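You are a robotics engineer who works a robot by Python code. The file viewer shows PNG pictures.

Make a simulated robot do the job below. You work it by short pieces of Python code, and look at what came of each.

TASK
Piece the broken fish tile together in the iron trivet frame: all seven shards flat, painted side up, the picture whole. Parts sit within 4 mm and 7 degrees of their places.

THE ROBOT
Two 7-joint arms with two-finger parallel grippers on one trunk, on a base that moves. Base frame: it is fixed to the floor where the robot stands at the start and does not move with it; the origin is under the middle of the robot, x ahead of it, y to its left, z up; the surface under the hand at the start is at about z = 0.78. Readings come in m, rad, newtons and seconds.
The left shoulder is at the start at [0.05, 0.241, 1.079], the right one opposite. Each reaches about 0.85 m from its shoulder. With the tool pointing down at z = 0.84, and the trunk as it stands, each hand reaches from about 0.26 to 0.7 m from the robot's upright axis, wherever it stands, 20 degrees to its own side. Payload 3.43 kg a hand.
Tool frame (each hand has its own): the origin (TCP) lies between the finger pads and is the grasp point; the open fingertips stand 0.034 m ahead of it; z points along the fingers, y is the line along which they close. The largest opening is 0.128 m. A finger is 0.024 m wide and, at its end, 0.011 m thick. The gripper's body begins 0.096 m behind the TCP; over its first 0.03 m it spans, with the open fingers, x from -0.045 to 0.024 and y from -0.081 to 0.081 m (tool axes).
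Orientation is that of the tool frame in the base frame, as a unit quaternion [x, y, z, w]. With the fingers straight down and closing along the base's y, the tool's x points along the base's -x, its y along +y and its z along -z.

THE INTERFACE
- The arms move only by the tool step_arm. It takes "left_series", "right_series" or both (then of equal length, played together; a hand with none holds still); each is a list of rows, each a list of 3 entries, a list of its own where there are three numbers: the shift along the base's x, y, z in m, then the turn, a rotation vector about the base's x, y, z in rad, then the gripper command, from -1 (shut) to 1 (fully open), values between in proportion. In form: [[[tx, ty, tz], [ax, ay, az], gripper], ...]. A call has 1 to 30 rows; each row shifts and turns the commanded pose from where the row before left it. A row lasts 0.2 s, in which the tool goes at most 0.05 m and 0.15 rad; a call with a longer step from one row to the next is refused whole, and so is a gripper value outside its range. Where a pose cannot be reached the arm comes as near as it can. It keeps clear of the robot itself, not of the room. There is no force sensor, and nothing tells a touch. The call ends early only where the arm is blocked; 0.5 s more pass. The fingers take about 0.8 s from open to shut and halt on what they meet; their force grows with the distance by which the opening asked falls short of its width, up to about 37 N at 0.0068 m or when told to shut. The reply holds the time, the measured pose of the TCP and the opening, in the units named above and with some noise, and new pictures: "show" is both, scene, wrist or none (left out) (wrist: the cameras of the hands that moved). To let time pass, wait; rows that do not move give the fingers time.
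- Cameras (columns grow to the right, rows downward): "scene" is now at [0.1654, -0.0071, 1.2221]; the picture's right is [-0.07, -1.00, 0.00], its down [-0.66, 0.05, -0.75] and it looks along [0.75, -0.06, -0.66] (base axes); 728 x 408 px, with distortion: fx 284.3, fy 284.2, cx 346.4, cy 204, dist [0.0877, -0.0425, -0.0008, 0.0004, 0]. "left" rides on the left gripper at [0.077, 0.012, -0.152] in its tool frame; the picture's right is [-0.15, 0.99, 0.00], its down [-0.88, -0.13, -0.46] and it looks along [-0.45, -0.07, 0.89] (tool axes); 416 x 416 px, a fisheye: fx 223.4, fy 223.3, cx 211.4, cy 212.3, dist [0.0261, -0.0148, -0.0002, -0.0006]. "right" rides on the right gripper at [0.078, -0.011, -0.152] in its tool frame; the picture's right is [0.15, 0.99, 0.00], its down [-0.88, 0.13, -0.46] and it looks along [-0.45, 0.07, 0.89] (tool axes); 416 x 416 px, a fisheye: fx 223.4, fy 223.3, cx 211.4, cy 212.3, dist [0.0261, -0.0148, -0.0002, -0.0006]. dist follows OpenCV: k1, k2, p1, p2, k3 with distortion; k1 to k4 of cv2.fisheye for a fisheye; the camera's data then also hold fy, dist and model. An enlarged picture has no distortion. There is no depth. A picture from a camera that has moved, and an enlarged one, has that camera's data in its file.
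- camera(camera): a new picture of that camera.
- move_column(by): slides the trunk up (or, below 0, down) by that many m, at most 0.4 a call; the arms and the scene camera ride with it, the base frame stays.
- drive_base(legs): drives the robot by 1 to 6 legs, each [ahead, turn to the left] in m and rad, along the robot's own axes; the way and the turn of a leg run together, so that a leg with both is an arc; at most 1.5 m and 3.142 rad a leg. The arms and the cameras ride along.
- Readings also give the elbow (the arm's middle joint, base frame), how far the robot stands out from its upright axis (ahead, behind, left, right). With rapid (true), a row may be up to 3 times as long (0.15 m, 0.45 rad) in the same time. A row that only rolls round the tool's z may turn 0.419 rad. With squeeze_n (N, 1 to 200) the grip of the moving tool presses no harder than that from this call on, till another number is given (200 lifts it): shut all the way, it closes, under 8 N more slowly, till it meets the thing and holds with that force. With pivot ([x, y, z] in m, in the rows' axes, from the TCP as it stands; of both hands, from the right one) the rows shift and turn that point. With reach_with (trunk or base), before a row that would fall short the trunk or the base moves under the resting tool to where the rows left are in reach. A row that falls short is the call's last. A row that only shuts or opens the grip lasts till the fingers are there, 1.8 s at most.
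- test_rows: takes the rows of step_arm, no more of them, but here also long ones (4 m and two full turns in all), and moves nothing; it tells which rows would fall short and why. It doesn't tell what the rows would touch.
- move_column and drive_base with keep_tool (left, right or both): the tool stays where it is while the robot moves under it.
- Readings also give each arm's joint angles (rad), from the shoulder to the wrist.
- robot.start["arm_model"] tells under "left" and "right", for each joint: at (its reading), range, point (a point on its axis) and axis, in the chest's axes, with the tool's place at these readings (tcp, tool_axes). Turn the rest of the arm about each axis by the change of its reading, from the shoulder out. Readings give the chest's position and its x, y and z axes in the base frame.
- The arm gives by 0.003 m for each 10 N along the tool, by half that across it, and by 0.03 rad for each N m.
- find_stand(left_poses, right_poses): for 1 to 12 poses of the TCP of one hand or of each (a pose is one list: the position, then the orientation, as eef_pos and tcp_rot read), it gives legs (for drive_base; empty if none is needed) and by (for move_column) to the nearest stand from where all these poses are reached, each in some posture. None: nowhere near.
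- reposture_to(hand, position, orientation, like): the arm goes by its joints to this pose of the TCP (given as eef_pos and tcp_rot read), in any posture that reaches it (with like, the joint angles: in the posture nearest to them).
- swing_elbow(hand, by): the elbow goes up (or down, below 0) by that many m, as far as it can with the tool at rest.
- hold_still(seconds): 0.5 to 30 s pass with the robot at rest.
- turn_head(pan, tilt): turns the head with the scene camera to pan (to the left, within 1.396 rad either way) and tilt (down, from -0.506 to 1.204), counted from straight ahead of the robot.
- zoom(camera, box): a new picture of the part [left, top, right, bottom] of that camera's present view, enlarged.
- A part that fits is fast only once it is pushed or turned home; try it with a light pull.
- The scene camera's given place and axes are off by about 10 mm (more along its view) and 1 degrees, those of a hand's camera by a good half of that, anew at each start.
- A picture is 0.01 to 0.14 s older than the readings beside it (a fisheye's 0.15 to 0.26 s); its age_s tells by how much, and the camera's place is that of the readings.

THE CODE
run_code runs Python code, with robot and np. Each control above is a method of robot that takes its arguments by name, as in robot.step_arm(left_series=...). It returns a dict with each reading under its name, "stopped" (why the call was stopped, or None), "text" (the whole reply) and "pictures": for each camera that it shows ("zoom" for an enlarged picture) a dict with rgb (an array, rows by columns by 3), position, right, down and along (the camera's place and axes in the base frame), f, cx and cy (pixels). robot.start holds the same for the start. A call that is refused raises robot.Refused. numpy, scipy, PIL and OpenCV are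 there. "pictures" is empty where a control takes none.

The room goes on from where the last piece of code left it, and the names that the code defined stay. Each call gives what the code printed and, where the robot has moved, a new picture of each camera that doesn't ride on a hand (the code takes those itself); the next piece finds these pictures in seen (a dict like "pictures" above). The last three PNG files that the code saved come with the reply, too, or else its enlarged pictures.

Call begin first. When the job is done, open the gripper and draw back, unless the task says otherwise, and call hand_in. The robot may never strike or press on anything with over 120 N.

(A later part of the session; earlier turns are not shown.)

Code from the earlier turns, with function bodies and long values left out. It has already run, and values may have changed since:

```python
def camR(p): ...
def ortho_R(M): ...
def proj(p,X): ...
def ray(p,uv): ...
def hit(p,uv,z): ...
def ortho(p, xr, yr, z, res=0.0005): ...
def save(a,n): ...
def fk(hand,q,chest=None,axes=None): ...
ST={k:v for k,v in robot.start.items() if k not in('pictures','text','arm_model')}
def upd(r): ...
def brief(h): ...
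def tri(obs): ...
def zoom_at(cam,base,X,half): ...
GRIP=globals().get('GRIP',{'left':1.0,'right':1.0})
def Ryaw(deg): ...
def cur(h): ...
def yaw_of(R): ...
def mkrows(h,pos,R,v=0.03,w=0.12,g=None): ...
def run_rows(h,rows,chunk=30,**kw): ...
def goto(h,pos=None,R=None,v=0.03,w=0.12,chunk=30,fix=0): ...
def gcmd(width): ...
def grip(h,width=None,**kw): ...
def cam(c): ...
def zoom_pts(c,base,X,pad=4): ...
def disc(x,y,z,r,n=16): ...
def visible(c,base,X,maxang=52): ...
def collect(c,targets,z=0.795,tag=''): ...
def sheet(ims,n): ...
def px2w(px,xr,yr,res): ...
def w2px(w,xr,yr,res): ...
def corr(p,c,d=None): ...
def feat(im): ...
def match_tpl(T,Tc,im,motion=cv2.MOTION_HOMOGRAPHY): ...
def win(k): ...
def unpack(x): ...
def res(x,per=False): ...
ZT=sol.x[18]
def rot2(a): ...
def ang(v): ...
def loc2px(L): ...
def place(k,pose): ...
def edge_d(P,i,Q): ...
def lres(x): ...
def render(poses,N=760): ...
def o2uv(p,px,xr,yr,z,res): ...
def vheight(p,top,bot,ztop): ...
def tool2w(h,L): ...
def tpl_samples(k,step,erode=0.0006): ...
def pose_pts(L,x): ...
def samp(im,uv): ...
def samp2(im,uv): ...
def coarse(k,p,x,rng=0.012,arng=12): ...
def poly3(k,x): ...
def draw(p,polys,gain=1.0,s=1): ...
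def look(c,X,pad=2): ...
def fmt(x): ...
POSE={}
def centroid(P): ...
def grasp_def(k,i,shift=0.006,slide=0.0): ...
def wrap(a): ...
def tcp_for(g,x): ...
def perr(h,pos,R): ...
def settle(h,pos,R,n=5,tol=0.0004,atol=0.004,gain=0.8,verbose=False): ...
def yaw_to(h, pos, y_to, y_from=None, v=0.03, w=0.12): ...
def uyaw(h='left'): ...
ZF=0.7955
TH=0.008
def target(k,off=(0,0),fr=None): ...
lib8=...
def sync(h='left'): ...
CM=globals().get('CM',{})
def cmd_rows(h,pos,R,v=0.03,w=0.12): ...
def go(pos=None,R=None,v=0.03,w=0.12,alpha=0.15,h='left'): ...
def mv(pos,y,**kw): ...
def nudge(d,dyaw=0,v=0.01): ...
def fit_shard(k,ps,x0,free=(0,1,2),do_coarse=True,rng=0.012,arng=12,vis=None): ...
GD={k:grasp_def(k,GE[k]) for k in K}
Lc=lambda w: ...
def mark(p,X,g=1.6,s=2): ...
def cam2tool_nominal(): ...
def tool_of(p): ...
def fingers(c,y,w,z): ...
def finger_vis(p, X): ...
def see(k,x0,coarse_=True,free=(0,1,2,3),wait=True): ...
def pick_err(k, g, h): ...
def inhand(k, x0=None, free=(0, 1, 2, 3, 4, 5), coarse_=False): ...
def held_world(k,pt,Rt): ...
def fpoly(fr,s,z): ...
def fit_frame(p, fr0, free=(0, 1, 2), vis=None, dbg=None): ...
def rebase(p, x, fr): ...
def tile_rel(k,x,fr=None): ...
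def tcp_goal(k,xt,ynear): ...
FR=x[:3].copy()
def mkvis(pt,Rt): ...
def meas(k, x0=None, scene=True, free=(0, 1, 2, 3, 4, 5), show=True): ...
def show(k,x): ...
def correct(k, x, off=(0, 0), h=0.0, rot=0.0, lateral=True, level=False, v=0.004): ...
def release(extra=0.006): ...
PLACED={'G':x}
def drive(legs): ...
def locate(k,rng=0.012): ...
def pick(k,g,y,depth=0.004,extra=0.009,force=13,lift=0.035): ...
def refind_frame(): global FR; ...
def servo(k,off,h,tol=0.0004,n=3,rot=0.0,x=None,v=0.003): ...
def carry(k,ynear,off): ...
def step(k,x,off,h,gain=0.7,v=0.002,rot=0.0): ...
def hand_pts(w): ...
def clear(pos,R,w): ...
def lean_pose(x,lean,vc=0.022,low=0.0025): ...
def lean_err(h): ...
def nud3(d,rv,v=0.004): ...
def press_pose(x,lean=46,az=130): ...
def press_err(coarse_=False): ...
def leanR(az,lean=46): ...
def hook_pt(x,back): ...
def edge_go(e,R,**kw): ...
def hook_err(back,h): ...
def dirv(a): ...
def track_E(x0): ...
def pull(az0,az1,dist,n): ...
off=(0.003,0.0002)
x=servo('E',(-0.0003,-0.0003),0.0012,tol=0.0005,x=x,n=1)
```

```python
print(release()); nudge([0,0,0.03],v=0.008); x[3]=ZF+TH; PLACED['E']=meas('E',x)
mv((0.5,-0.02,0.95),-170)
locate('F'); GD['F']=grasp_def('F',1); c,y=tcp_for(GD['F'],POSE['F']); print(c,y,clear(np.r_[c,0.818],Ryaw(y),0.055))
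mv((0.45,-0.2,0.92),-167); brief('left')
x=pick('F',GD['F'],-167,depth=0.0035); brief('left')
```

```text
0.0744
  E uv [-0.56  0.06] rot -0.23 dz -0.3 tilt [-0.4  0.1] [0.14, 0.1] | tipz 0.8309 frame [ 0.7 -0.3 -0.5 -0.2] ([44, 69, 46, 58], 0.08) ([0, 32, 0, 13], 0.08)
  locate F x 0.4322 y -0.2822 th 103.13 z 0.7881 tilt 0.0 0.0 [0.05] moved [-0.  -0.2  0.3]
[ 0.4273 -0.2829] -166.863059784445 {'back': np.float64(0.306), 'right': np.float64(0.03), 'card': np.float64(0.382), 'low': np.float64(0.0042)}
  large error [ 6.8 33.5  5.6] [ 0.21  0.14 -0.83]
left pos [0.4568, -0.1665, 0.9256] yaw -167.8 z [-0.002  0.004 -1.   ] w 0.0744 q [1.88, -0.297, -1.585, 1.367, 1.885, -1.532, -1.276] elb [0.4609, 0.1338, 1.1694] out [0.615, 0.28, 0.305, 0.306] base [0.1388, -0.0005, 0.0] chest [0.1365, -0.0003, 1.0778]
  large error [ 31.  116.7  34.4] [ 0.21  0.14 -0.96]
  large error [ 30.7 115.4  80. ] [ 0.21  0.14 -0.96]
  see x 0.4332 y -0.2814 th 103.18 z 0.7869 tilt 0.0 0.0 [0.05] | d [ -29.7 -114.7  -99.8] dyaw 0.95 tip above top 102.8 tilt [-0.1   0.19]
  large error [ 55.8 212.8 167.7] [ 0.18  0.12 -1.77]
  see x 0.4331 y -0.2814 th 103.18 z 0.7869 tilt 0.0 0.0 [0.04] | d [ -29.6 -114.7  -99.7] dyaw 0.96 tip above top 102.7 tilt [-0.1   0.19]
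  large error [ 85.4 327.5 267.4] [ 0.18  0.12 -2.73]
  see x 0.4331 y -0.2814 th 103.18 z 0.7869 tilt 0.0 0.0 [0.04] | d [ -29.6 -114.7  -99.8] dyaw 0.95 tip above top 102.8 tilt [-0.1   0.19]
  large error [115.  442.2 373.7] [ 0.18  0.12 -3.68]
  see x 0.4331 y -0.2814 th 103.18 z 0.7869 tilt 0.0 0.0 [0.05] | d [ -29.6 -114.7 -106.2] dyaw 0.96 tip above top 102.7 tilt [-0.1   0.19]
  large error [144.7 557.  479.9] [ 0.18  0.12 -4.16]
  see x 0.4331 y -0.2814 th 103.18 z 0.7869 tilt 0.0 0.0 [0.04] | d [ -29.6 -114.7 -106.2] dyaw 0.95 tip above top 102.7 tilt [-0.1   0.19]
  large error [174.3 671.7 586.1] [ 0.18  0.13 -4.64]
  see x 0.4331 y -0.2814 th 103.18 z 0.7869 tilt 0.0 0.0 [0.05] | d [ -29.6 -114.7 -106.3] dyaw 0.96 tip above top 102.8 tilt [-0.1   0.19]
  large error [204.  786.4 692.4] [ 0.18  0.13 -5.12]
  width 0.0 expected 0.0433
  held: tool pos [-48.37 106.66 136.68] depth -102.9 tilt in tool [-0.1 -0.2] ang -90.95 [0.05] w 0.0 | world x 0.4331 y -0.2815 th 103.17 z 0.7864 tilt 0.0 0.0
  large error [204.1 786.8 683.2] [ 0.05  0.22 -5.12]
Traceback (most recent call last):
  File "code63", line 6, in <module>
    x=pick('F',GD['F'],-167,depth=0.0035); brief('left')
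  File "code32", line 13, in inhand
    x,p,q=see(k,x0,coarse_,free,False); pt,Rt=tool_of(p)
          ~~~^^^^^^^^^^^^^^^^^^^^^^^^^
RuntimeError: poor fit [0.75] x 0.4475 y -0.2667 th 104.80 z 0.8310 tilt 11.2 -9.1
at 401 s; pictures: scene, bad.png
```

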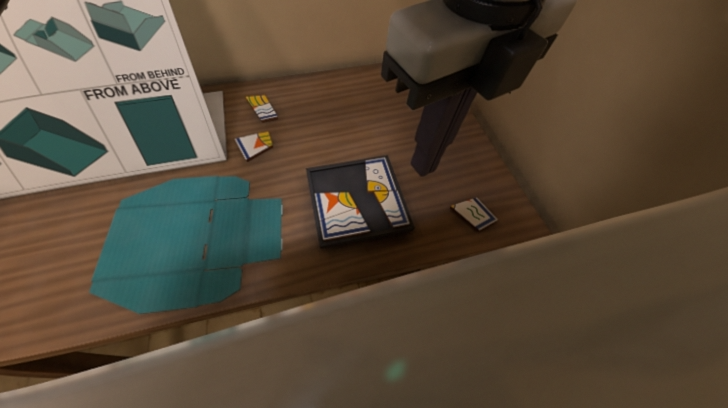

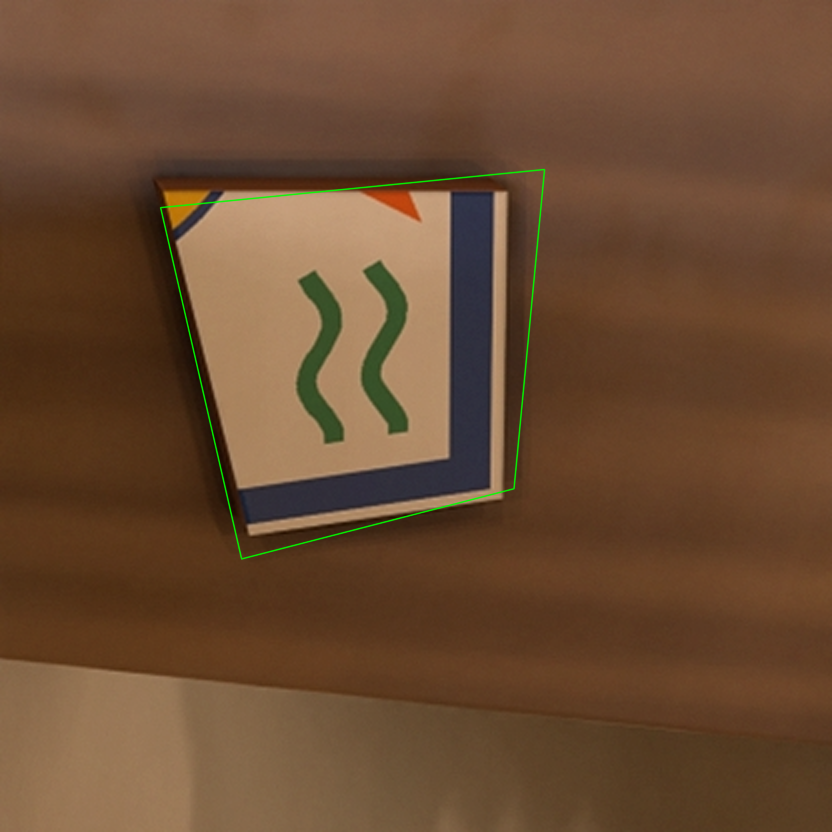

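```python
lib8=lib8.replace("    if np.linalg.norm(e)>0.004 or","    if np.linalg.norm(e)>0.008: sync(h); raise RuntimeError('fell short by %s'%e)\n    if np.linalg.norm(e)>0.004 or")
open('lib8.py','w').write(lib8); exec(lib8)
upd(robot.hold_still(seconds=0.5)); sync(); brief('left')
GRIP['left']=gcmd(0.055)
mv((0.5,-0.04,0.95),-150)
drive([[0.025,0]]); drive([[0,-0.4]])
upd(robot.turn_head(pan=-0.1,tilt=1.0))
c,y=tcp_for(GD['F'],POSE['F'])
r1,_,_=cmd_rows('left',np.r_[c,0.9],Ryaw(y)); print(robot.test_rows(left_series=r1+[[[0,0,-0.028],[0,0,0],0]]*3)['text'])
```

```text
left pos [0.458, -0.1671, 0.9507] yaw -167.8 z [-0.002  0.004 -1.   ] w 0.0 q [1.848, -0.298, -1.48, 1.342, 1.831, -1.639, -1.269] elb [0.4663, 0.1337, 1.166] out [0.615, 0.28, 0.304, 0.308] base [0.1388, -0.0005, 0.0] chest [0.1379, -0.0008, 1.0819]
left pos [0.5257, -0.0399, 0.9502] yaw -149.6 z [ 0.001 -0.004 -1.   ] w 0.0547 q [1.829, 0.122, -1.497, 1.696, 1.836, -1.637, -1.023] elb [0.5115, 0.2599, 1.1622] out [0.615, 0.28, 0.306, 0.307] base [0.1613, 0.0009, 0.003] chest [0.162, 0.0014, 1.0795]
left pos [0.4826, -0.1778, 0.9505] yaw -172.4 z [ 0.    -0.004 -1.   ] w 0.0547 q [1.827, 0.122, -1.497, 1.695, 1.836, -1.637, -1.023] elb [0.5838, 0.1046, 1.1595] out [0.614, 0.28, 0.306, 0.307] base [0.1618, -0.0011, -0.396] chest [0.1621, 0.0014, 1.0795]
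every row is in reach
at 408 s; pictures: scene
```

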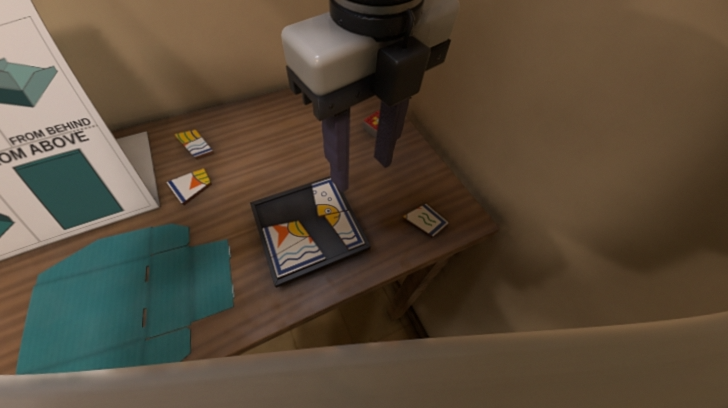

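```python
locate('F')
x=pick('F',GD['F'],-167,depth=0.0035); brief('left')
```

```text
locate F x 0.4321 y -0.2822 th 103.14 z 0.7881 tilt 0.0 0.0 [0.05] moved [-0.  -0.   0.2]
  see x 0.4339 y -0.2819 th 103.05 z 0.7893 tilt 0.0 0.0 [0.06] | d [  2.1  -0.8 -20. ] dyaw 0.10 tip above top 23.0 tilt [-0.04 -0.03]
  see x 0.4343 y -0.2824 th 103.15 z 0.7873 tilt 0.0 0.0 [0.08] | d [ 0.1  0.8 -0.6] dyaw 0.11 tip above top 3.6 tilt [ 0.13 -0.01]
  see x 0.4340 y -0.2820 th 103.06 z 0.7868 tilt 0.0 0.0 [0.08] | d [-0.1 -0.1  0.5] dyaw -0.42 tip above top -4.0 tilt [ 0.04 -0.18]
  width 0.0422 expected 0.0433
  held: tool pos [ 4.47  0.41 30.15] depth 3.7 tilt in tool [0.  0.2] ang -89.67 [0.11] w 0.0422 | world x 0.4339 y -0.2819 th 103.16 z 0.7865 tilt 0.0 0.0
  held: tool pos [ 4.45  0.4  30.24] depth 3.6 tilt in tool [0.3 0.2] ang -89.68 [0.11] w 0.0422 | world x 0.4337 y -0.2828 th 103.15 z 0.8220 tilt 0.0 0.2
  held: tool pos [ 4.48  0.41 30.11] depth 3.7 tilt in tool [0.1 0.1] ang -89.69 [0.11] w 0.0422 | world x 0.4336 y -0.2828 th 103.15 z 0.8221 tilt 0.0 0.0
left pos [0.4283, -0.2824, 0.851] yaw -166.6 z [ 0.002  0.    -1.   ] w 0.0422 q [1.682, -0.262, -1.648, 1.349, 1.696, -1.491, -0.909] elb [0.5316, -0.0034, 1.1101] out [0.614, 0.28, 0.303, 0.306] base [0.1618, -0.0011, -0.396] chest [0.1625, -0.0003, 1.0786]
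at 419 s; pictures: scene, t.png
```

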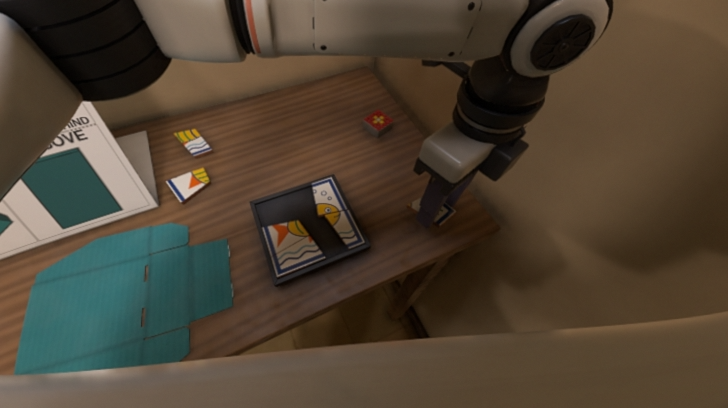

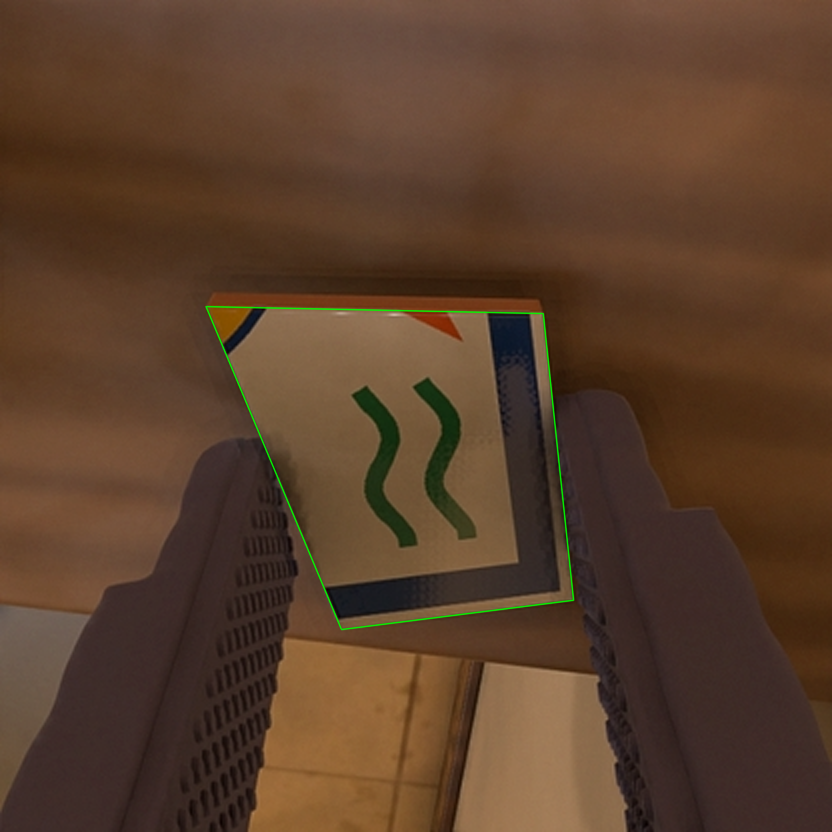

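```python
refind_frame()
mv((0.47,-0.22,0.875),-160,v=0.015)
off=(0.003,-0.0007)
carry('F',-4,off)
x=meas('F'); x=step('F',x,off,0.0105,gain=0.8); x=step('F',x,off,0.0105,gain=0.6)
e,da,dz=tile_rel('F',x)
if abs(e[1]+0.7)<0.9:
    x=step('F',x,off,0.0062,gain=0.5)
    x=step('F',x,(0.002,-0.0005),0.0025,gain=0.5)
show('F',x)
```

```text
frame [ 0.5078 -0.1038 -1.639 ] moved [ 0.   0.  -1.2] ([69, 50, 0, 69], 0.11)
left pos [0.5541, -0.0677, 0.8528] yaw -3.6 z [ 0.  0. -1.] w 0.0422 q [1.873, 0.501, -1.881, 1.97, 1.759, -1.323, 1.738] elb [0.6014, 0.2198, 1.1574] out [0.614, 0.28, 0.437, 0.307] base [0.1618, -0.0011, -0.396] chest [0.1639, -0.0007, 1.0809]
  F uv [ 5.51 -2.07] rot -0.20 dz 19.1 tilt [-0.1 -0.2] [0.18, 0.18] | tipz 0.8190 frame [ 2.  -0.1  0.1  0.3] ([24, 69, 69, 29], 0.07) ([30, 52, 0, 54], 0.11)
  F uv [ 2.97 -0.67] rot -0.23 dz 11.5 tilt [-0.1 -0.4] [0.16, 0.17] | tipz 0.8120 frame [ 0.9 -0.7 -0.8 -0.8] ([18, 69, 69, 28], 0.06) ([38, 48, 0, 52], 0.11)
  F uv [ 3.04 -0.39] rot 0.24 dz 9.8 tilt [-0.  -0.6] [0.18, 0.18] | tipz 0.8110 frame [ 0.7 -0.1  0.4  0.2] ([20, 69, 69, 27], 0.06) ([40, 48, 0, 52], 0.11)
  F uv [ 3.16 -0.39] rot 0.24 dz 6.4 tilt [-0.  -0.4] [0.18, 0.18] | tipz 0.8074 frame [ 0.1  0.1 -0.7 -0.3] ([31, 69, 69, 28], 0.06) ([34, 48, 0, 50], 0.11)
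  F uv [ 1.73 -0.52] rot 0.15 dz 2.3 tilt [ 0.  -0.6] [0.2, 0.17] | tipz 0.8036 frame [-0.9 -0.2 -0.5  0.2] ([32, 69, 69, 26], 0.06) ([42, 47, 0, 49], 0.12)
at 434 s; pictures: scene, t.png, t2.png
```

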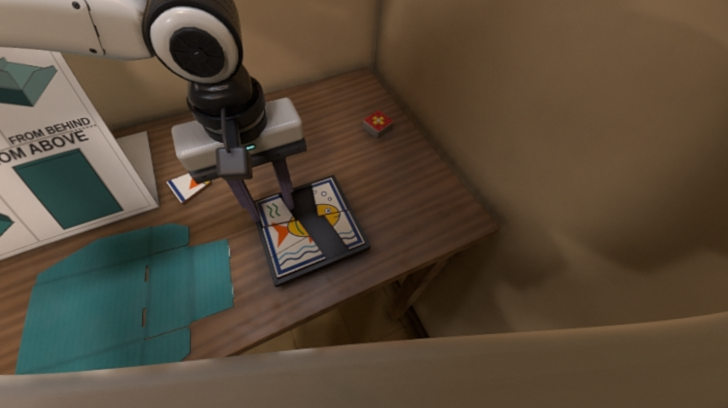

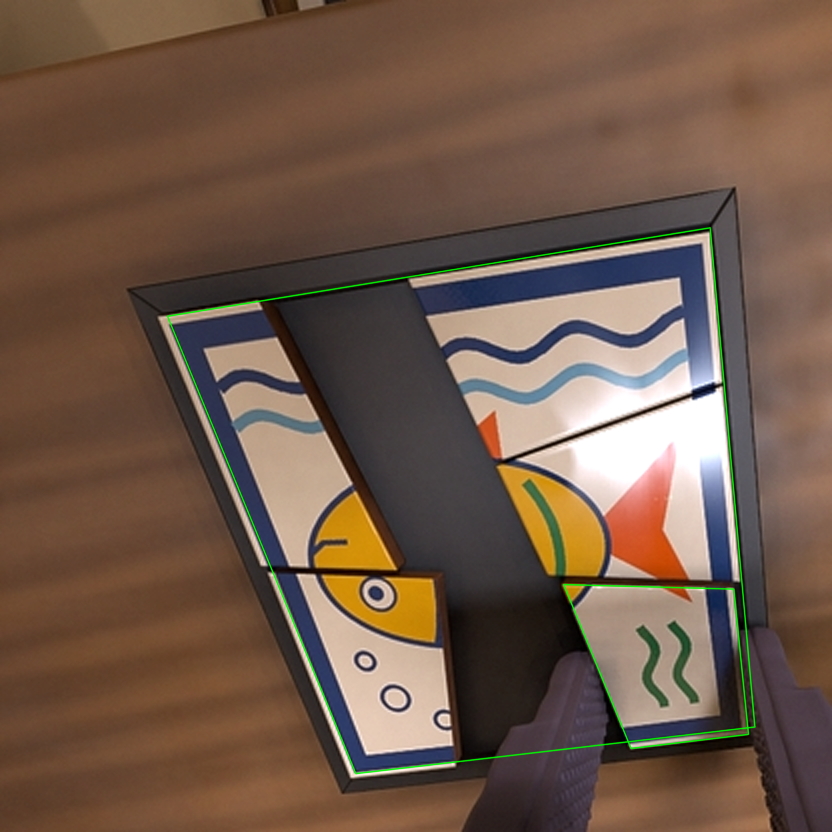

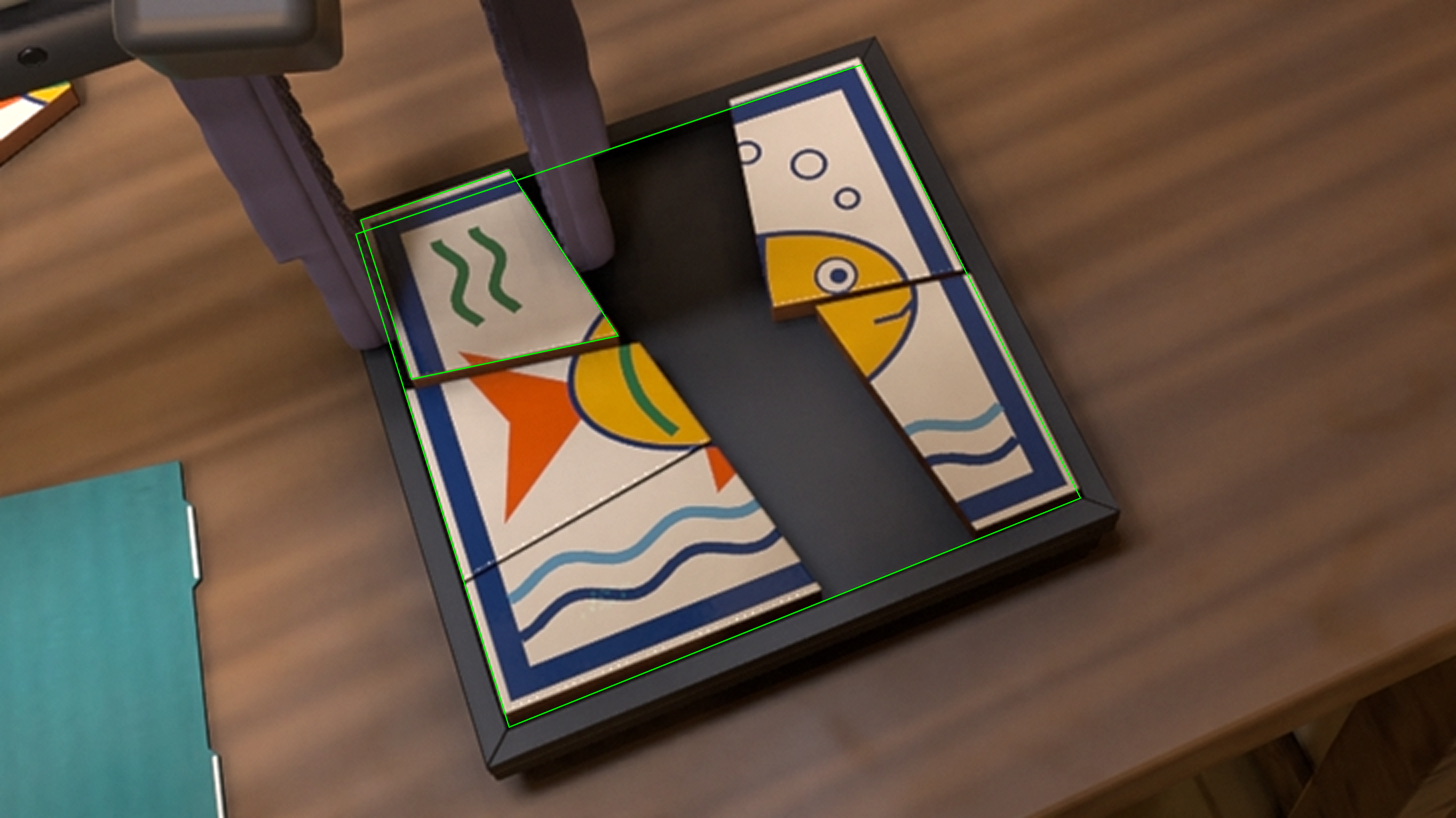

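```python
x=step('F',x,(-0.0004,0.0),0.0013,gain=0.85)
x=servo('F',(-0.0004,0.0),0.0011,tol=0.0006,x=x,n=2)
e,da,dz=tile_rel('F',x)
if np.abs(e).max()<1.1 and dz<2.2:
    print(release()); nudge([0,0,0.03],v=0.008); x[3]=ZF+TH; PLACED['F']=meas('F',x); show('F',PLACED['F'])
    mv((0.56,-0.12,0.95),-30)
    locate('A'); locate('B')
    for k,i in (('A',2),('A',0),('B',3),('B',1)):
        g=grasp_def(k,i); c,y=tcp_for(g,POSE[k])
        for yy in (y,y-180): print(k,i,c,round(yy,1),'w %.3f'%g['w'],np.round(g['span'],3),clear(np.r_[c,0.818],Ryaw(yy),g['w']+0.009))
```

```text
F uv [ 0.84 -0.31] rot -0.29 dz 1.6 tilt [-0.  -0.4] [0.17, 0.17] | tipz 0.8024 frame [ 1.2  0.3 -0.8 -0.2] ([32, 69, 69, 26], 0.07) ([45, 42, 0, 49], 0.12)
  F uv [-0.55  0.6 ] rot 0.12 dz 0.8 tilt [ 0.1 -0.5] [0.19, 0.18] | tipz 0.8018 frame [ 1.  -0.1  0.1 -1.4] ([33, 69, 69, 24], 0.07) ([40, 44, 0, 51], 0.13)
0.0482
  F uv [-0.25 -0.1 ] rot -0.06 dz 0.1 tilt [ 0.2 -0.1] [0.1, 0.1] | tipz 0.8314 frame [ 1.8  0.9 -0.1 -0.5] ([36, 69, 69, 26], 0.07) ([49, 54, 0, 60], 0.13)
  locate A x 0.7717 y 0.0162 th -86.53 z 0.7881 tilt 0.0 0.0 [0.06] moved [-0.4 -0.4  0.9]
  locate B x 0.6772 y 0.0417 th 14.48 z 0.7881 tilt 0.0 0.0 [0.04] moved [-0.3 -0.4  0.3]
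A 2 [0.7718 0.0108] 92.5 w 0.071 [0.006 0.03  0.033 0.051 0.013] {'back': np.float64(0.011), 'right': np.float64(0.313), 'card': np.float64(0.023), 'low': np.float64(0.0042)}
A 2 [0.7718 0.0108] -87.5 w 0.071 [0.006 0.03  0.033 0.051 0.013] {'back': np.float64(0.011), 'right': np.float64(0.374), 'card': np.float64(0.0), 'low': np.float64(0.0042)}
A 0 [0.7694 0.0112] -97.0 w 0.071 [0.026 0.05  0.039 0.062 0.03 ] {'back': np.float64(0.014), 'right': np.float64(0.375), 'card': np.float64(0.0), 'low': np.float64(0.0042)}
A 0 [0.7694 0.0112] -277.0 w 0.071 [0.026 0.05  0.039 0.062 0.03 ] {'back': np.float64(0.014), 'right': np.float64(0.316), 'card': np.float64(0.021), 'low': np.float64(0.0042)}
B 3 [0.6721 0.0402] 14.1 w 0.060 [0.011 0.035 0.057 0.046 0.01 ] {'back': np.float64(0.138), 'right': np.float64(0.366), 'card': np.float64(0.002), 'low': np.float64(0.0042)}
B 3 [0.6721 0.0402] -165.9 w 0.060 [0.011 0.035 0.057 0.046 0.01 ] {'back': np.float64(0.077), 'right': np.float64(0.366), 'card': np.float64(0.002), 'low': np.float64(0.0042)}
B 1 [0.6714 0.0425] -175.4 w 0.059 [ 0.016  0.04   0.036  0.055 -0.001] {'back': np.float64(0.081), 'right': np.float64(0.37), 'card': np.float64(0.0), 'low': np.float64(0.0042)}
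B 1 [0.6714 0.0425] -355.4 w 0.059 [ 0.016  0.04   0.036  0.055 -0.001] {'back': np.float64(0.142), 'right': np.float64(0.37), 'card': np.float64(0.0), 'low': np.float64(0.0042)}
at 440 s; pictures: scene, t.png, t2.png
```

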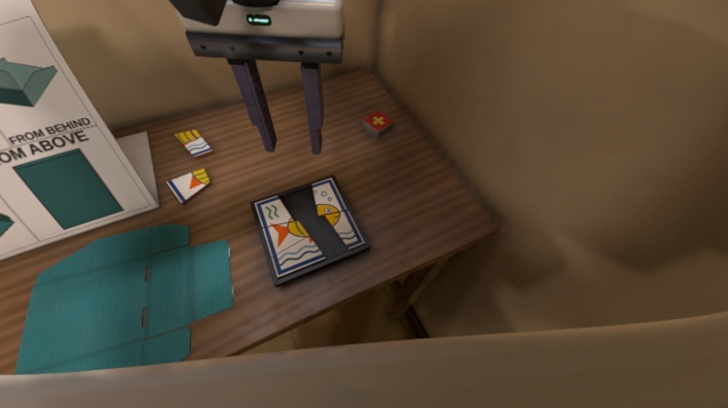

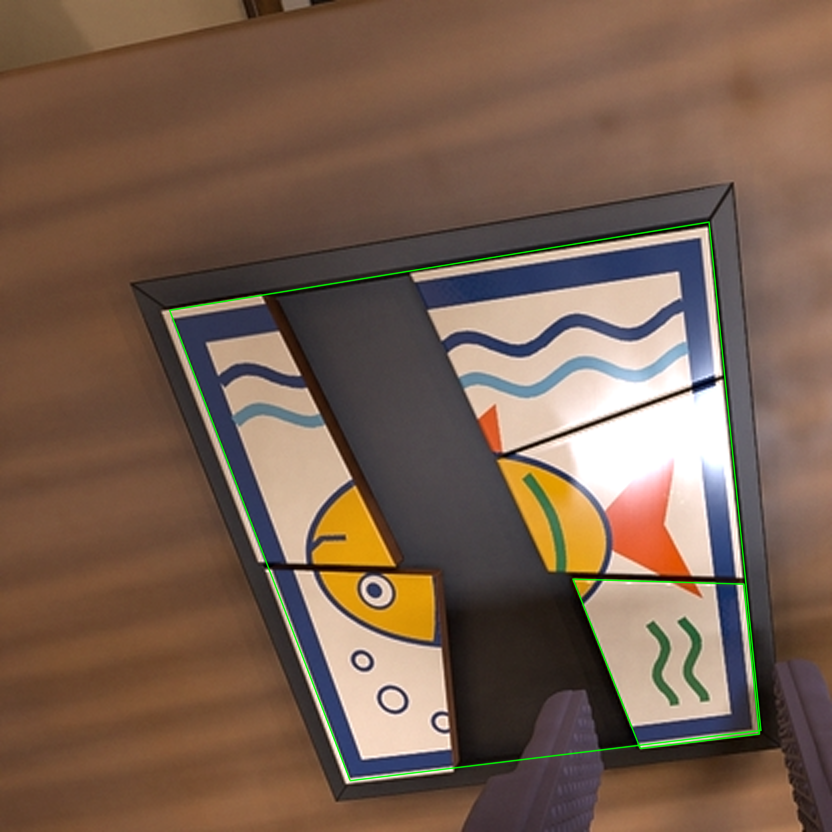

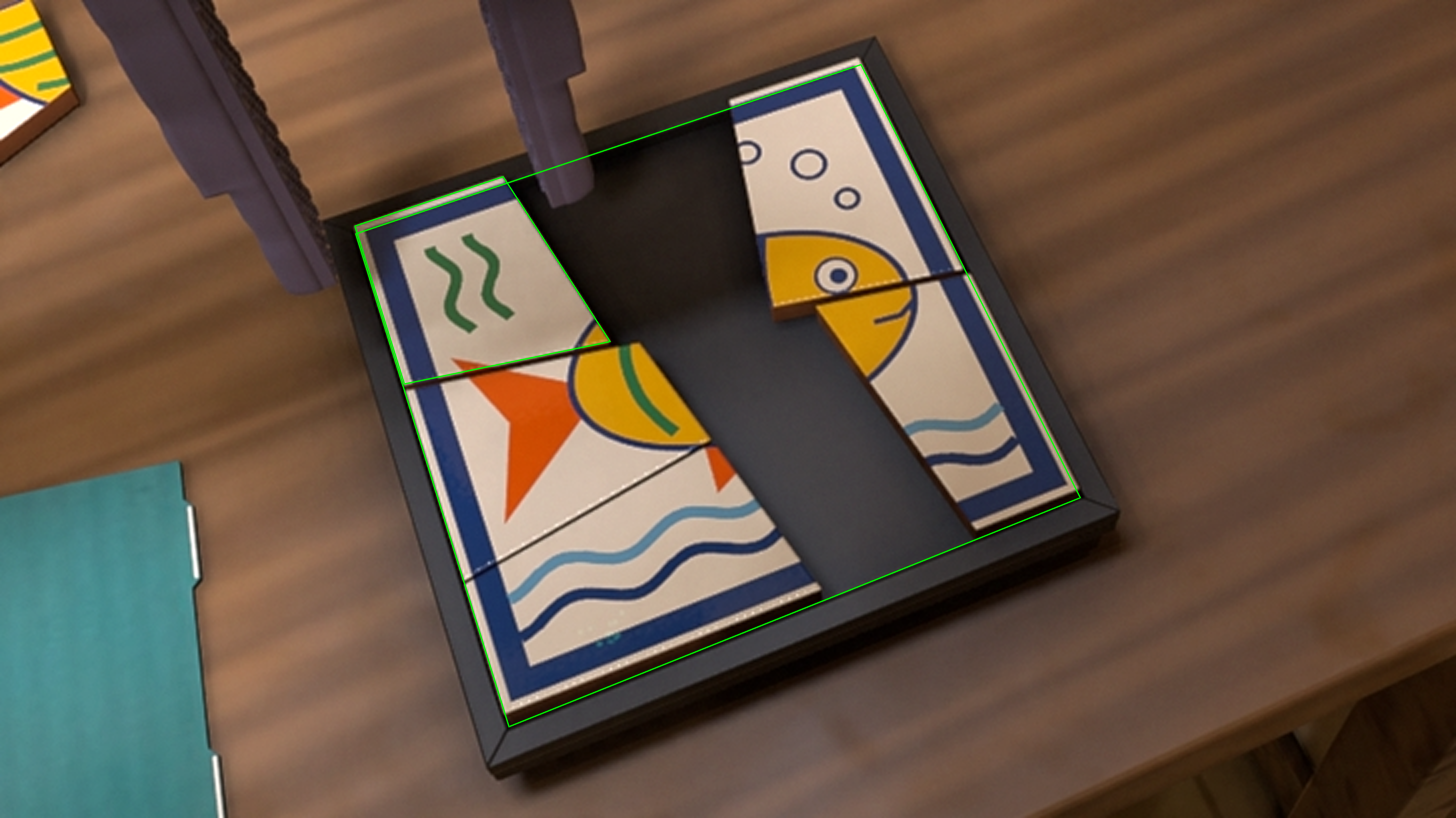

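```python
g=grasp_def('B',3,slide=-0.003); c,y=tcp_for(g,POSE['B']); print(c,y,g)
GRIP['left']=gcmd(g['w']+0.008)
mv((0.62,0.0,0.92),14); mv((*c,0.88),y); brief('left'); upd(robot.hold_still(seconds=0.5))
p=look('left',disc(0.675,0.07,0.79,0.07),0); x,q=fit_shard('B',p,POSE['B'],vis=finger_vis); print(fmt(x),q)
c2,y2=tcp_for(g,x)
save(draw(p,[poly3('B',x)]+fingers(c2,y2,g['w']+0.008,0.784)+fingers(c2,y2,g['w']+0.024,0.812),1.2,2),'t.png'); PB=p
upd(robot.turn_head(pan=0.5,tilt=0.75)); ps=look('scene',disc(0.69,0.07,0.83,0.09),0); save(draw(ps,fingers(c,y,g['w']+0.008,0.784),1.2,2),'t2.png'); PB2=ps
```

```text
[0.6692 0.0397] 14.124940341013598 {'c': array([-0.0083,  0.    ]), 'n': array([0.0062, 1.    ]), 'w': np.float64(0.059006543704441056), 'span': (np.float64(0.0076704128879269765), np.float64(0.03167041288792698), np.float64(0.05691160731371167), np.float64(0.04564908953150051), np.float64(0.010104499588627068))}
left pos [0.669, 0.0376, 0.8813] yaw 14.2 z [ 0.005  0.005 -1.   ] w 0.0676 q [1.934, 0.831, -1.925, 1.827, 1.782, -1.436, 1.583] elb [0.5761, 0.3206, 1.1532] out [0.614, 0.28, 0.527, 0.308] base [0.1618, -0.0011, -0.396] chest [0.1626, 0.0011, 1.0819]
x 0.6797 y 0.0426 th 14.54 z 0.7881 tilt 0.0 0.0 [0.05]
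at 446 s; pictures: scene, t.png, t2.png
```

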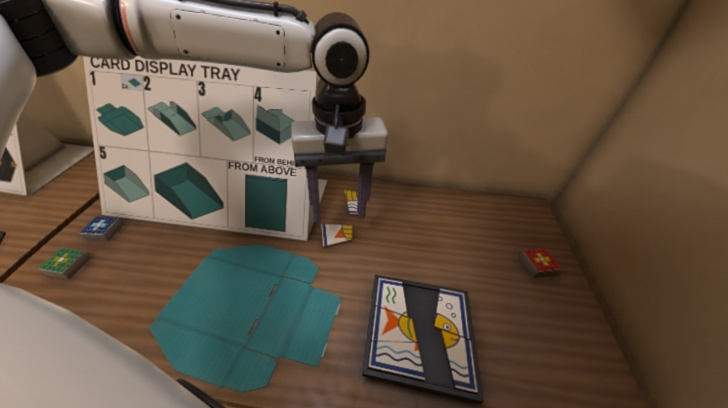

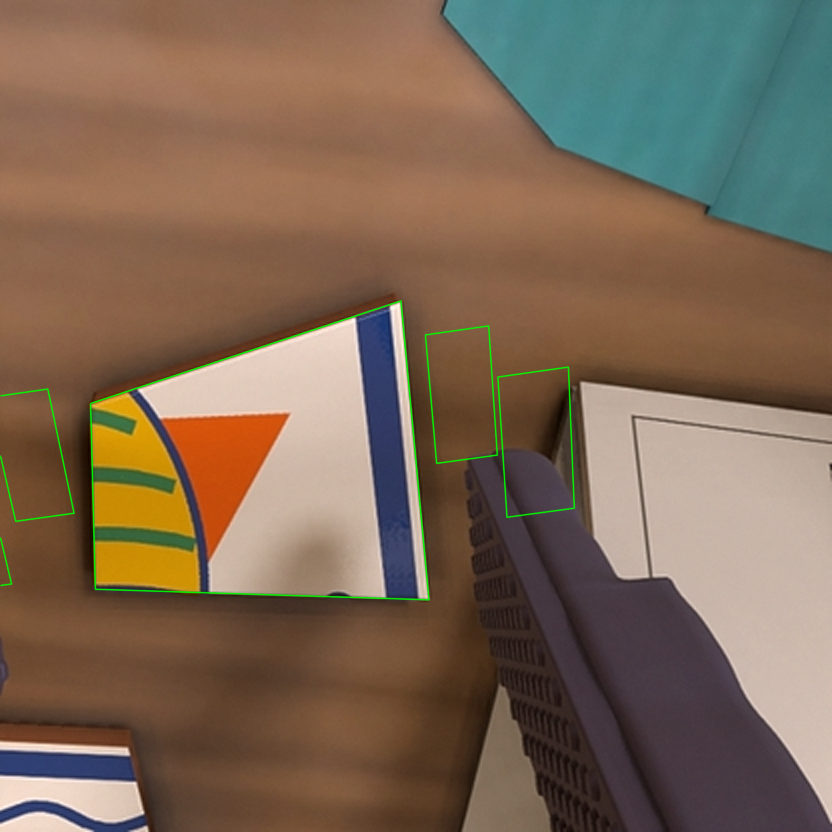

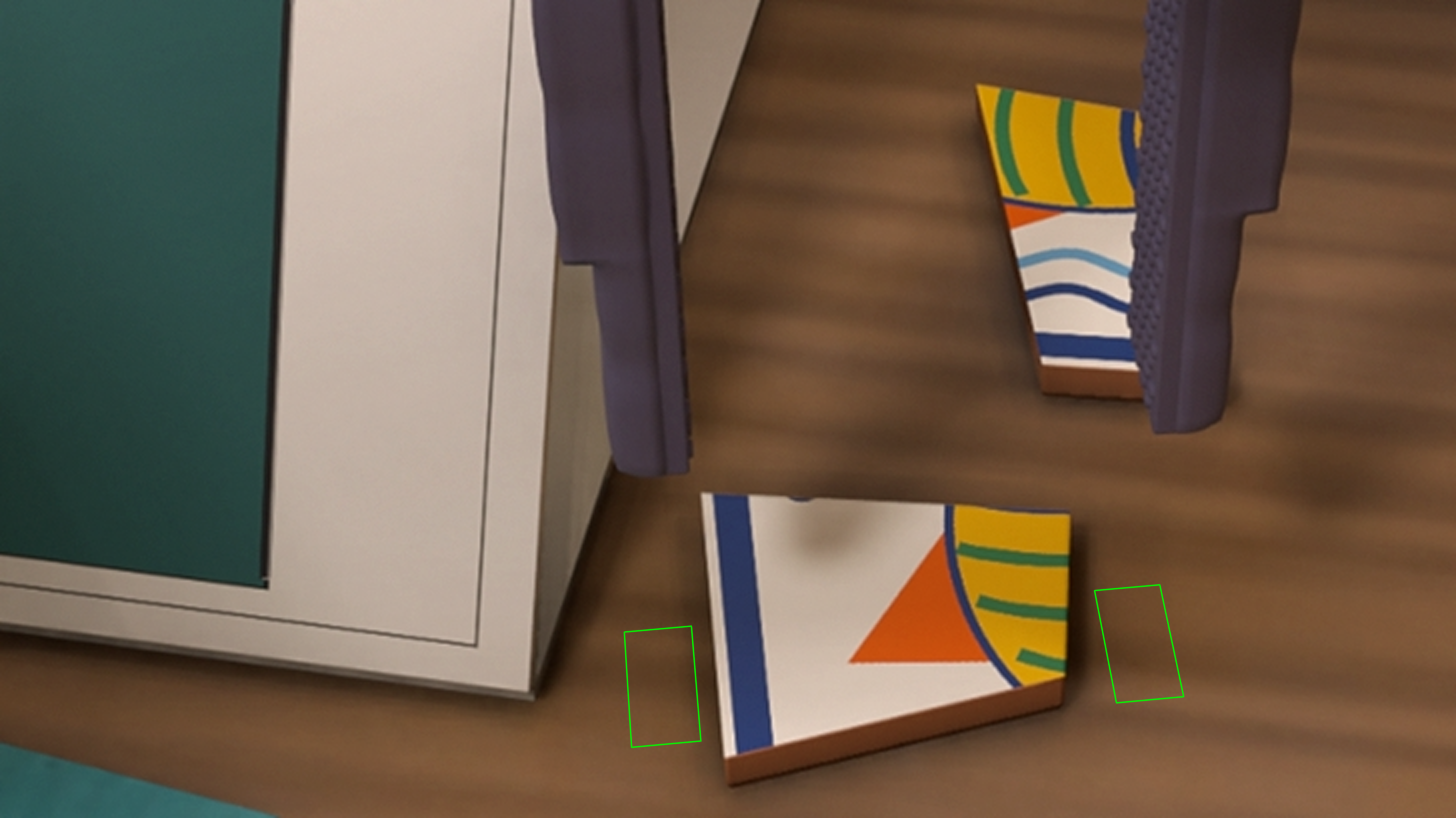

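```python
x=pick('B',g,14,depth=0.0035,extra=0.008,lift=0.012)
def put_down(k,xy,y):
    P0_=CM['left'][0]; mv((xy[0],xy[1],P0_[2]+0.005),y,v=0.012)
    x,p=inhand(k,free=(0,1,2,3)); nudge([0,0,(ZT-0.0005-x[3])],v=0.004); x,p=inhand(k,free=(0,1,2,3))
    print(release(0.008)); nudge([0,0,0.04],v=0.01); POSE[k]=np.r_[x[:3],ZT,0,0]
nudge([0,-0.03,0],v=0.01)
put_down('B',(0.665,-0.11),-10)
x,p,q=see('B',POSE['B'],free=(0,1,2)); POSE['B']=x; print(fmt(x),q)
```

```text
see x 0.6786 y 0.0427 th 14.60 z 0.7871 tilt 0.0 0.0 [0.08] | d [  0.5   1.1 -20.9] dyaw -0.14 tip above top 23.9 tilt [0.23 0.26]
  see x 0.6779 y 0.0431 th 14.44 z 0.7870 tilt 0.0 0.0 [0.09] | d [ 0.4  0.4 -0.3] dyaw -0.14 tip above top 3.3 tilt [0.18 0.23]
  see x 0.6783 y 0.0423 th 14.44 z 0.7872 tilt 0.0 0.0 [0.09] | d [0.3 0.4 0.3] dyaw 0.37 tip above top -3.8 tilt [-0.27  0.17]
  width 0.0581 expected 0.0590
  held: tool pos [-8.59  0.09 30.02] depth 3.8 tilt in tool [0.2 0.2] ang 179.34 [0.11] w 0.0581 | world x 0.6784 y 0.0421 th 14.39 z 0.7872 tilt 0.0 0.0
  held: tool pos [-8.61  0.09 30.08] depth 3.7 tilt in tool [0.5 0.2] ang 179.35 [0.12] w 0.0581 | world x 0.6779 y 0.0422 th 14.43 z 0.7991 tilt 0.0 -0.2
  held: tool pos [-8.58  0.09 30.01] depth 3.8 tilt in tool [0.3 0.2] ang 179.34 [0.11] w 0.0581 | world x 0.6779 y 0.0422 th 14.43 z 0.7991 tilt 0.0 0.0
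  held: tool pos [-8.59  0.07 30.02] depth 3.8 tilt in tool [0.3 0. ] ang 179.31 [0.11] w 0.0581 | world x 0.6727 y -0.1127 th -8.94 z 0.8044 tilt -0.1 -0.3
  held: tool pos [-8.66  0.02 30.27] depth 3.5 tilt in tool [ 0.4 -0. ] ang 179.30 [0.12] w 0.0581 | world x 0.6718 y -0.1127 th -9.49 z 0.7879 tilt 0.1 -0.3
0.0661
x 0.6734 y -0.1124 th -9.57 z 0.7881 tilt 0.0 0.0 [0.07]
at 464 s; pictures: scene, t.png
```

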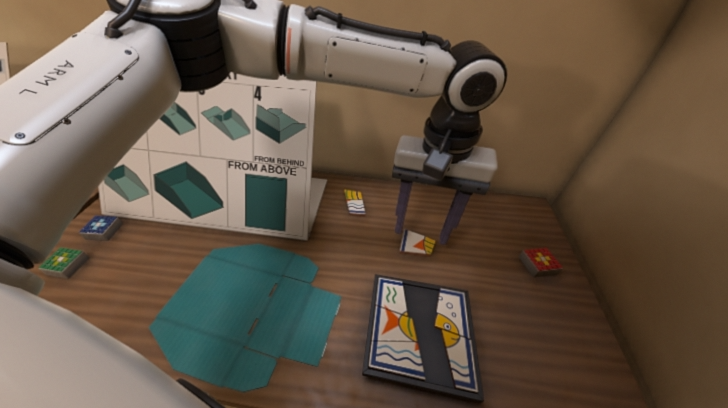

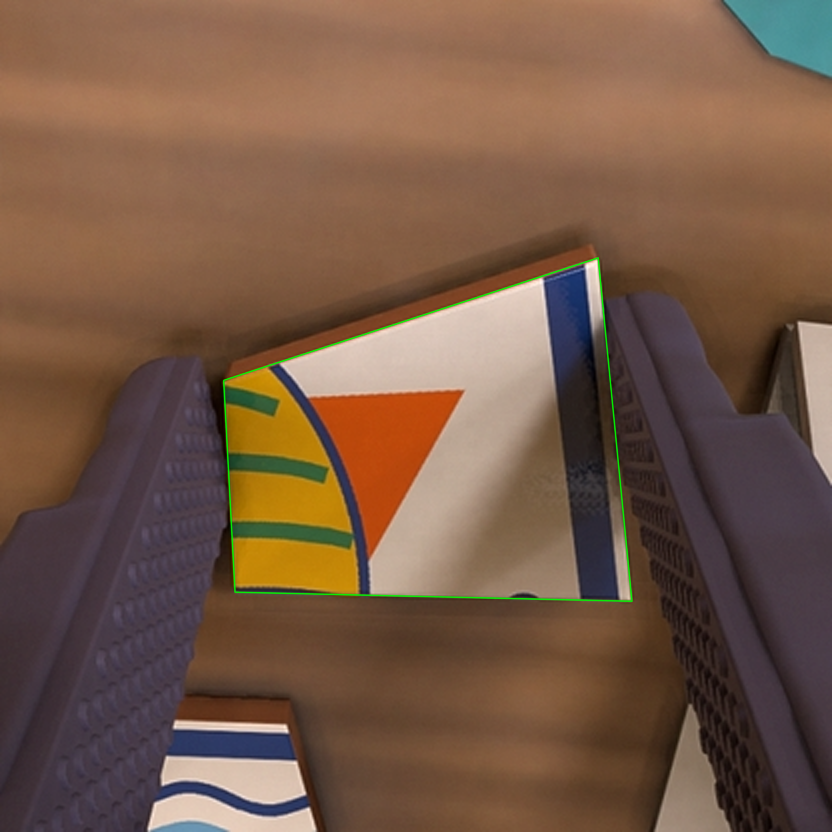

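```python
def sep(P,Q):
    # separation of two convex polygons (negative: overlap)
    best=-1
    for A,B in((P,Q),(Q,P)):
        c=A.mean(0)
        for i in range(len(A)):
            t=A[(i+1)%len(A)]-A[i]; n=np.array([-t[1],t[0]])/np.linalg.norm(t)
            if n@(A[i]-c)<0: n=-n
            best=max(best,((B-A[i])@n).min())
    return best
def gaps(k,x):
    P=poly3(k,x)[:,:2]; o={j:round(sep(P,poly3(j,np.r_[y[:4],0,0])[:,:2])*1000,1) for j,y in PLACED.items() if j!=k}
    o={j:float(v) for j,v in o.items() if v<5}; T=(P-FR[:2])@rot2(FR[2]); o['rim']=round(float(0.067-np.abs(T).max())*1000,1); return o
for sl in (0.004,0.006,0.007,0.008,0.009,0.011):
    g=grasp_def('B',3,slide=sl); c,y=tcp_for(g,target('B')); o={}
    for F in fingers(c,y,g['w'],0.8)+fingers(c,y,g['w']+0.005,0.8):
        for j,xx in PLACED.items(): o[j]=min(o.get(j,99),round(float(sep(F[:,:2],poly3(j,xx)[:,:2]))*1000,1))
    print(sl,np.round(g['span'],3),o)
for off in [(0,0),(0,-0.0005),(-0.0003,-0.0003),(-0.0003,0),(0,0.0004)]: print(off,gaps('B',target('B',np.array(off))),gaps('A',target('A',np.array(off))))
```

```text
0.004 [0.015 0.039 0.057 0.046 0.01 ] {'G': -2.8, 'C': 17.5, 'D': 8.0, 'E': 15.9, 'F': 6.4}
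0.006 [0.017 0.041 0.057 0.046 0.01 ] {'G': -0.9, 'C': 15.5, 'D': 6.0, 'E': 15.6, 'F': 8.4}
0.007 [0.018 0.042 0.057 0.046 0.01 ] {'G': -0.0, 'C': 14.5, 'D': 5.0, 'E': 15.4, 'F': 9.4}
0.008 [0.019 0.043 0.057 0.046 0.01 ] {'G': 0.9, 'C': 13.5, 'D': 4.0, 'E': 15.2, 'F': 10.4}
0.009 [0.02  0.044 0.057 0.046 0.01 ] {'G': 1.9, 'C': 12.5, 'D': 3.0, 'E': 15.1, 'F': 11.4}
0.011 [0.022 0.046 0.057 0.046 0.01 ] {'G': 3.7, 'C': 10.5, 'D': 1.0, 'E': 14.7, 'F': 13.4}
(0, 0) {'G': 2.1, 'D': 0.7, 'F': 1.5, 'rim': 0.6} {'G': 2.1, 'C': 1.5, 'D': 0.9, 'E': 1.8, 'rim': 0.8}
(0, -0.0005) {'G': 1.6, 'D': 0.6, 'F': 1.4, 'rim': 1.1} {'G': 2.0, 'C': 1.5, 'D': 1.4, 'E': 1.7, 'rim': 0.3}
(-0.0003, -0.0003) {'G': 1.7, 'D': 0.9, 'F': 1.2, 'rim': 0.9} {'G': 1.7, 'C': 1.8, 'D': 1.3, 'E': 1.5, 'rim': 0.5}
(-0.0003, 0) {'G': 2.0, 'D': 1.0, 'F': 1.2, 'rim': 0.6} {'G': 1.8, 'C': 1.7, 'D': 1.0, 'E': 1.5, 'rim': 0.8}
(0, 0.0004) {'G': 2.5, 'D': 0.8, 'F': 1.6, 'rim': 0.2} {'G': 2.2, 'C': 1.4, 'D': 0.5, 'E': 1.9, 'rim': 1.2}
at 464 s; pictures: none, as the robot has not moved
```

```python
GD['B']=grasp_def('B',3,slide=0.0095)
x=pick('B',GD['B'],-10,depth=0.0038,force=16)
upd(robot.turn_head(pan=-0.05,tilt=1.0)); refind_frame()
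off=(-0.0004,0.0)
carry('B',-94,off)
x=meas('B'); x=step('B',x,off,0.011,gain=0.8); x=step('B',x,off,0.011,gain=0.6); print(gaps('B',x)); show('B',x)
```

```text
see x 0.6741 y -0.1123 th -9.57 z 0.7884 tilt 0.0 0.0 [0.06] | d [ -1.    0.8 -21. ] dyaw 0.30 tip above top 24.0 tilt [0.12 0.04]
  see x 0.6727 y -0.1126 th -9.53 z 0.7872 tilt 0.0 0.0 [0.06] | d [ 1.4  0.2 -0.2] dyaw -0.19 tip above top 3.2 tilt [-0.1  -0.08]
  see x 0.6732 y -0.1139 th -9.51 z 0.7877 tilt 0.0 0.0 [0.06] | d [-1.3 -0.1 -0. ] dyaw -0.20 tip above top -3.8 tilt [ 0.02 -0.05]
  see x 0.6740 y -0.1128 th -9.52 z 0.7871 tilt 0.0 0.0 [0.06] | d [ 0.8  0.1 -0.3] dyaw -0.21 tip above top -3.5 tilt [ 0.02 -0.03]
  width 0.0603 expected 0.0611
  held: tool pos [ 3.66  1.07 29.55] depth 4.3 tilt in tool [ 0. -0.] ang 179.51 [0.1] w 0.0603 | world x 0.6730 y -0.1124 th -9.71 z 0.7879 tilt 0.0 0.0
  held: tool pos [ 3.65  1.08 29.6 ] depth 4.2 tilt in tool [0.2 0.2] ang 179.55 [0.12] w 0.0603 | world x 0.6732 y -0.1114 th -9.75 z 0.8228 tilt -0.3 -0.2
  held: tool pos [ 3.68  1.07 29.51] depth 4.3 tilt in tool [-0.1  0. ] ang 179.51 [0.11] w 0.0603 | world x 0.6730 y -0.1115 th -9.72 z 0.8226 tilt 0.0 0.0
  frame [ 0.5078 -0.1038 -1.6389] moved [0.  0.1 0.1] ([69, 28, 0, 67], 0.09)
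left pos [0.543, -0.1098, 0.852] yaw -93.4 z [ 0.003  0.003 -1.   ] w 0.0603 q [1.765, 0.375, -1.759, 1.862, 1.712, -1.412, 0.222] elb [0.6069, 0.1792, 1.1329] out [0.614, 0.28, 0.394, 0.307] base [0.1618, -0.0011, -0.396] chest [0.1633, -0.0012, 1.0808]
  B uv [-0.23 -0.11] rot 0.39 dz 19.1 tilt [ 0.3 -0. ] [0.08] | tipz 0.8183 frame [ 0.5  0.8 -1.9 -0.9] ([14, 43, 62, 0], 0.08) ([17, 41, 0, 69], 0.11)
  B uv [ 0.76 -0.1 ] rot -0.09 dz 12.0 tilt [0.3 0. ] [0.08] | tipz 0.8115 frame [ 1.   1.  -2.5  0.1] ([14, 43, 61, 0], 0.08) ([18, 37, 0, 69], 0.09)
  B uv [-0.46 -0.46] rot -0.10 dz 11.0 tilt [0.3 0.1] [0.08] | tipz 0.8101 frame [-0.3  0.8 -2.6 -0.3] ([13, 43, 60, 0], 0.09) ([17, 36, 0, 69], 0.1)
{'G': 1.6, 'D': 1.1, 'F': 1.0, 'rim': 1.2}
at 485 s; pictures: scene, t.png, t2.png
```

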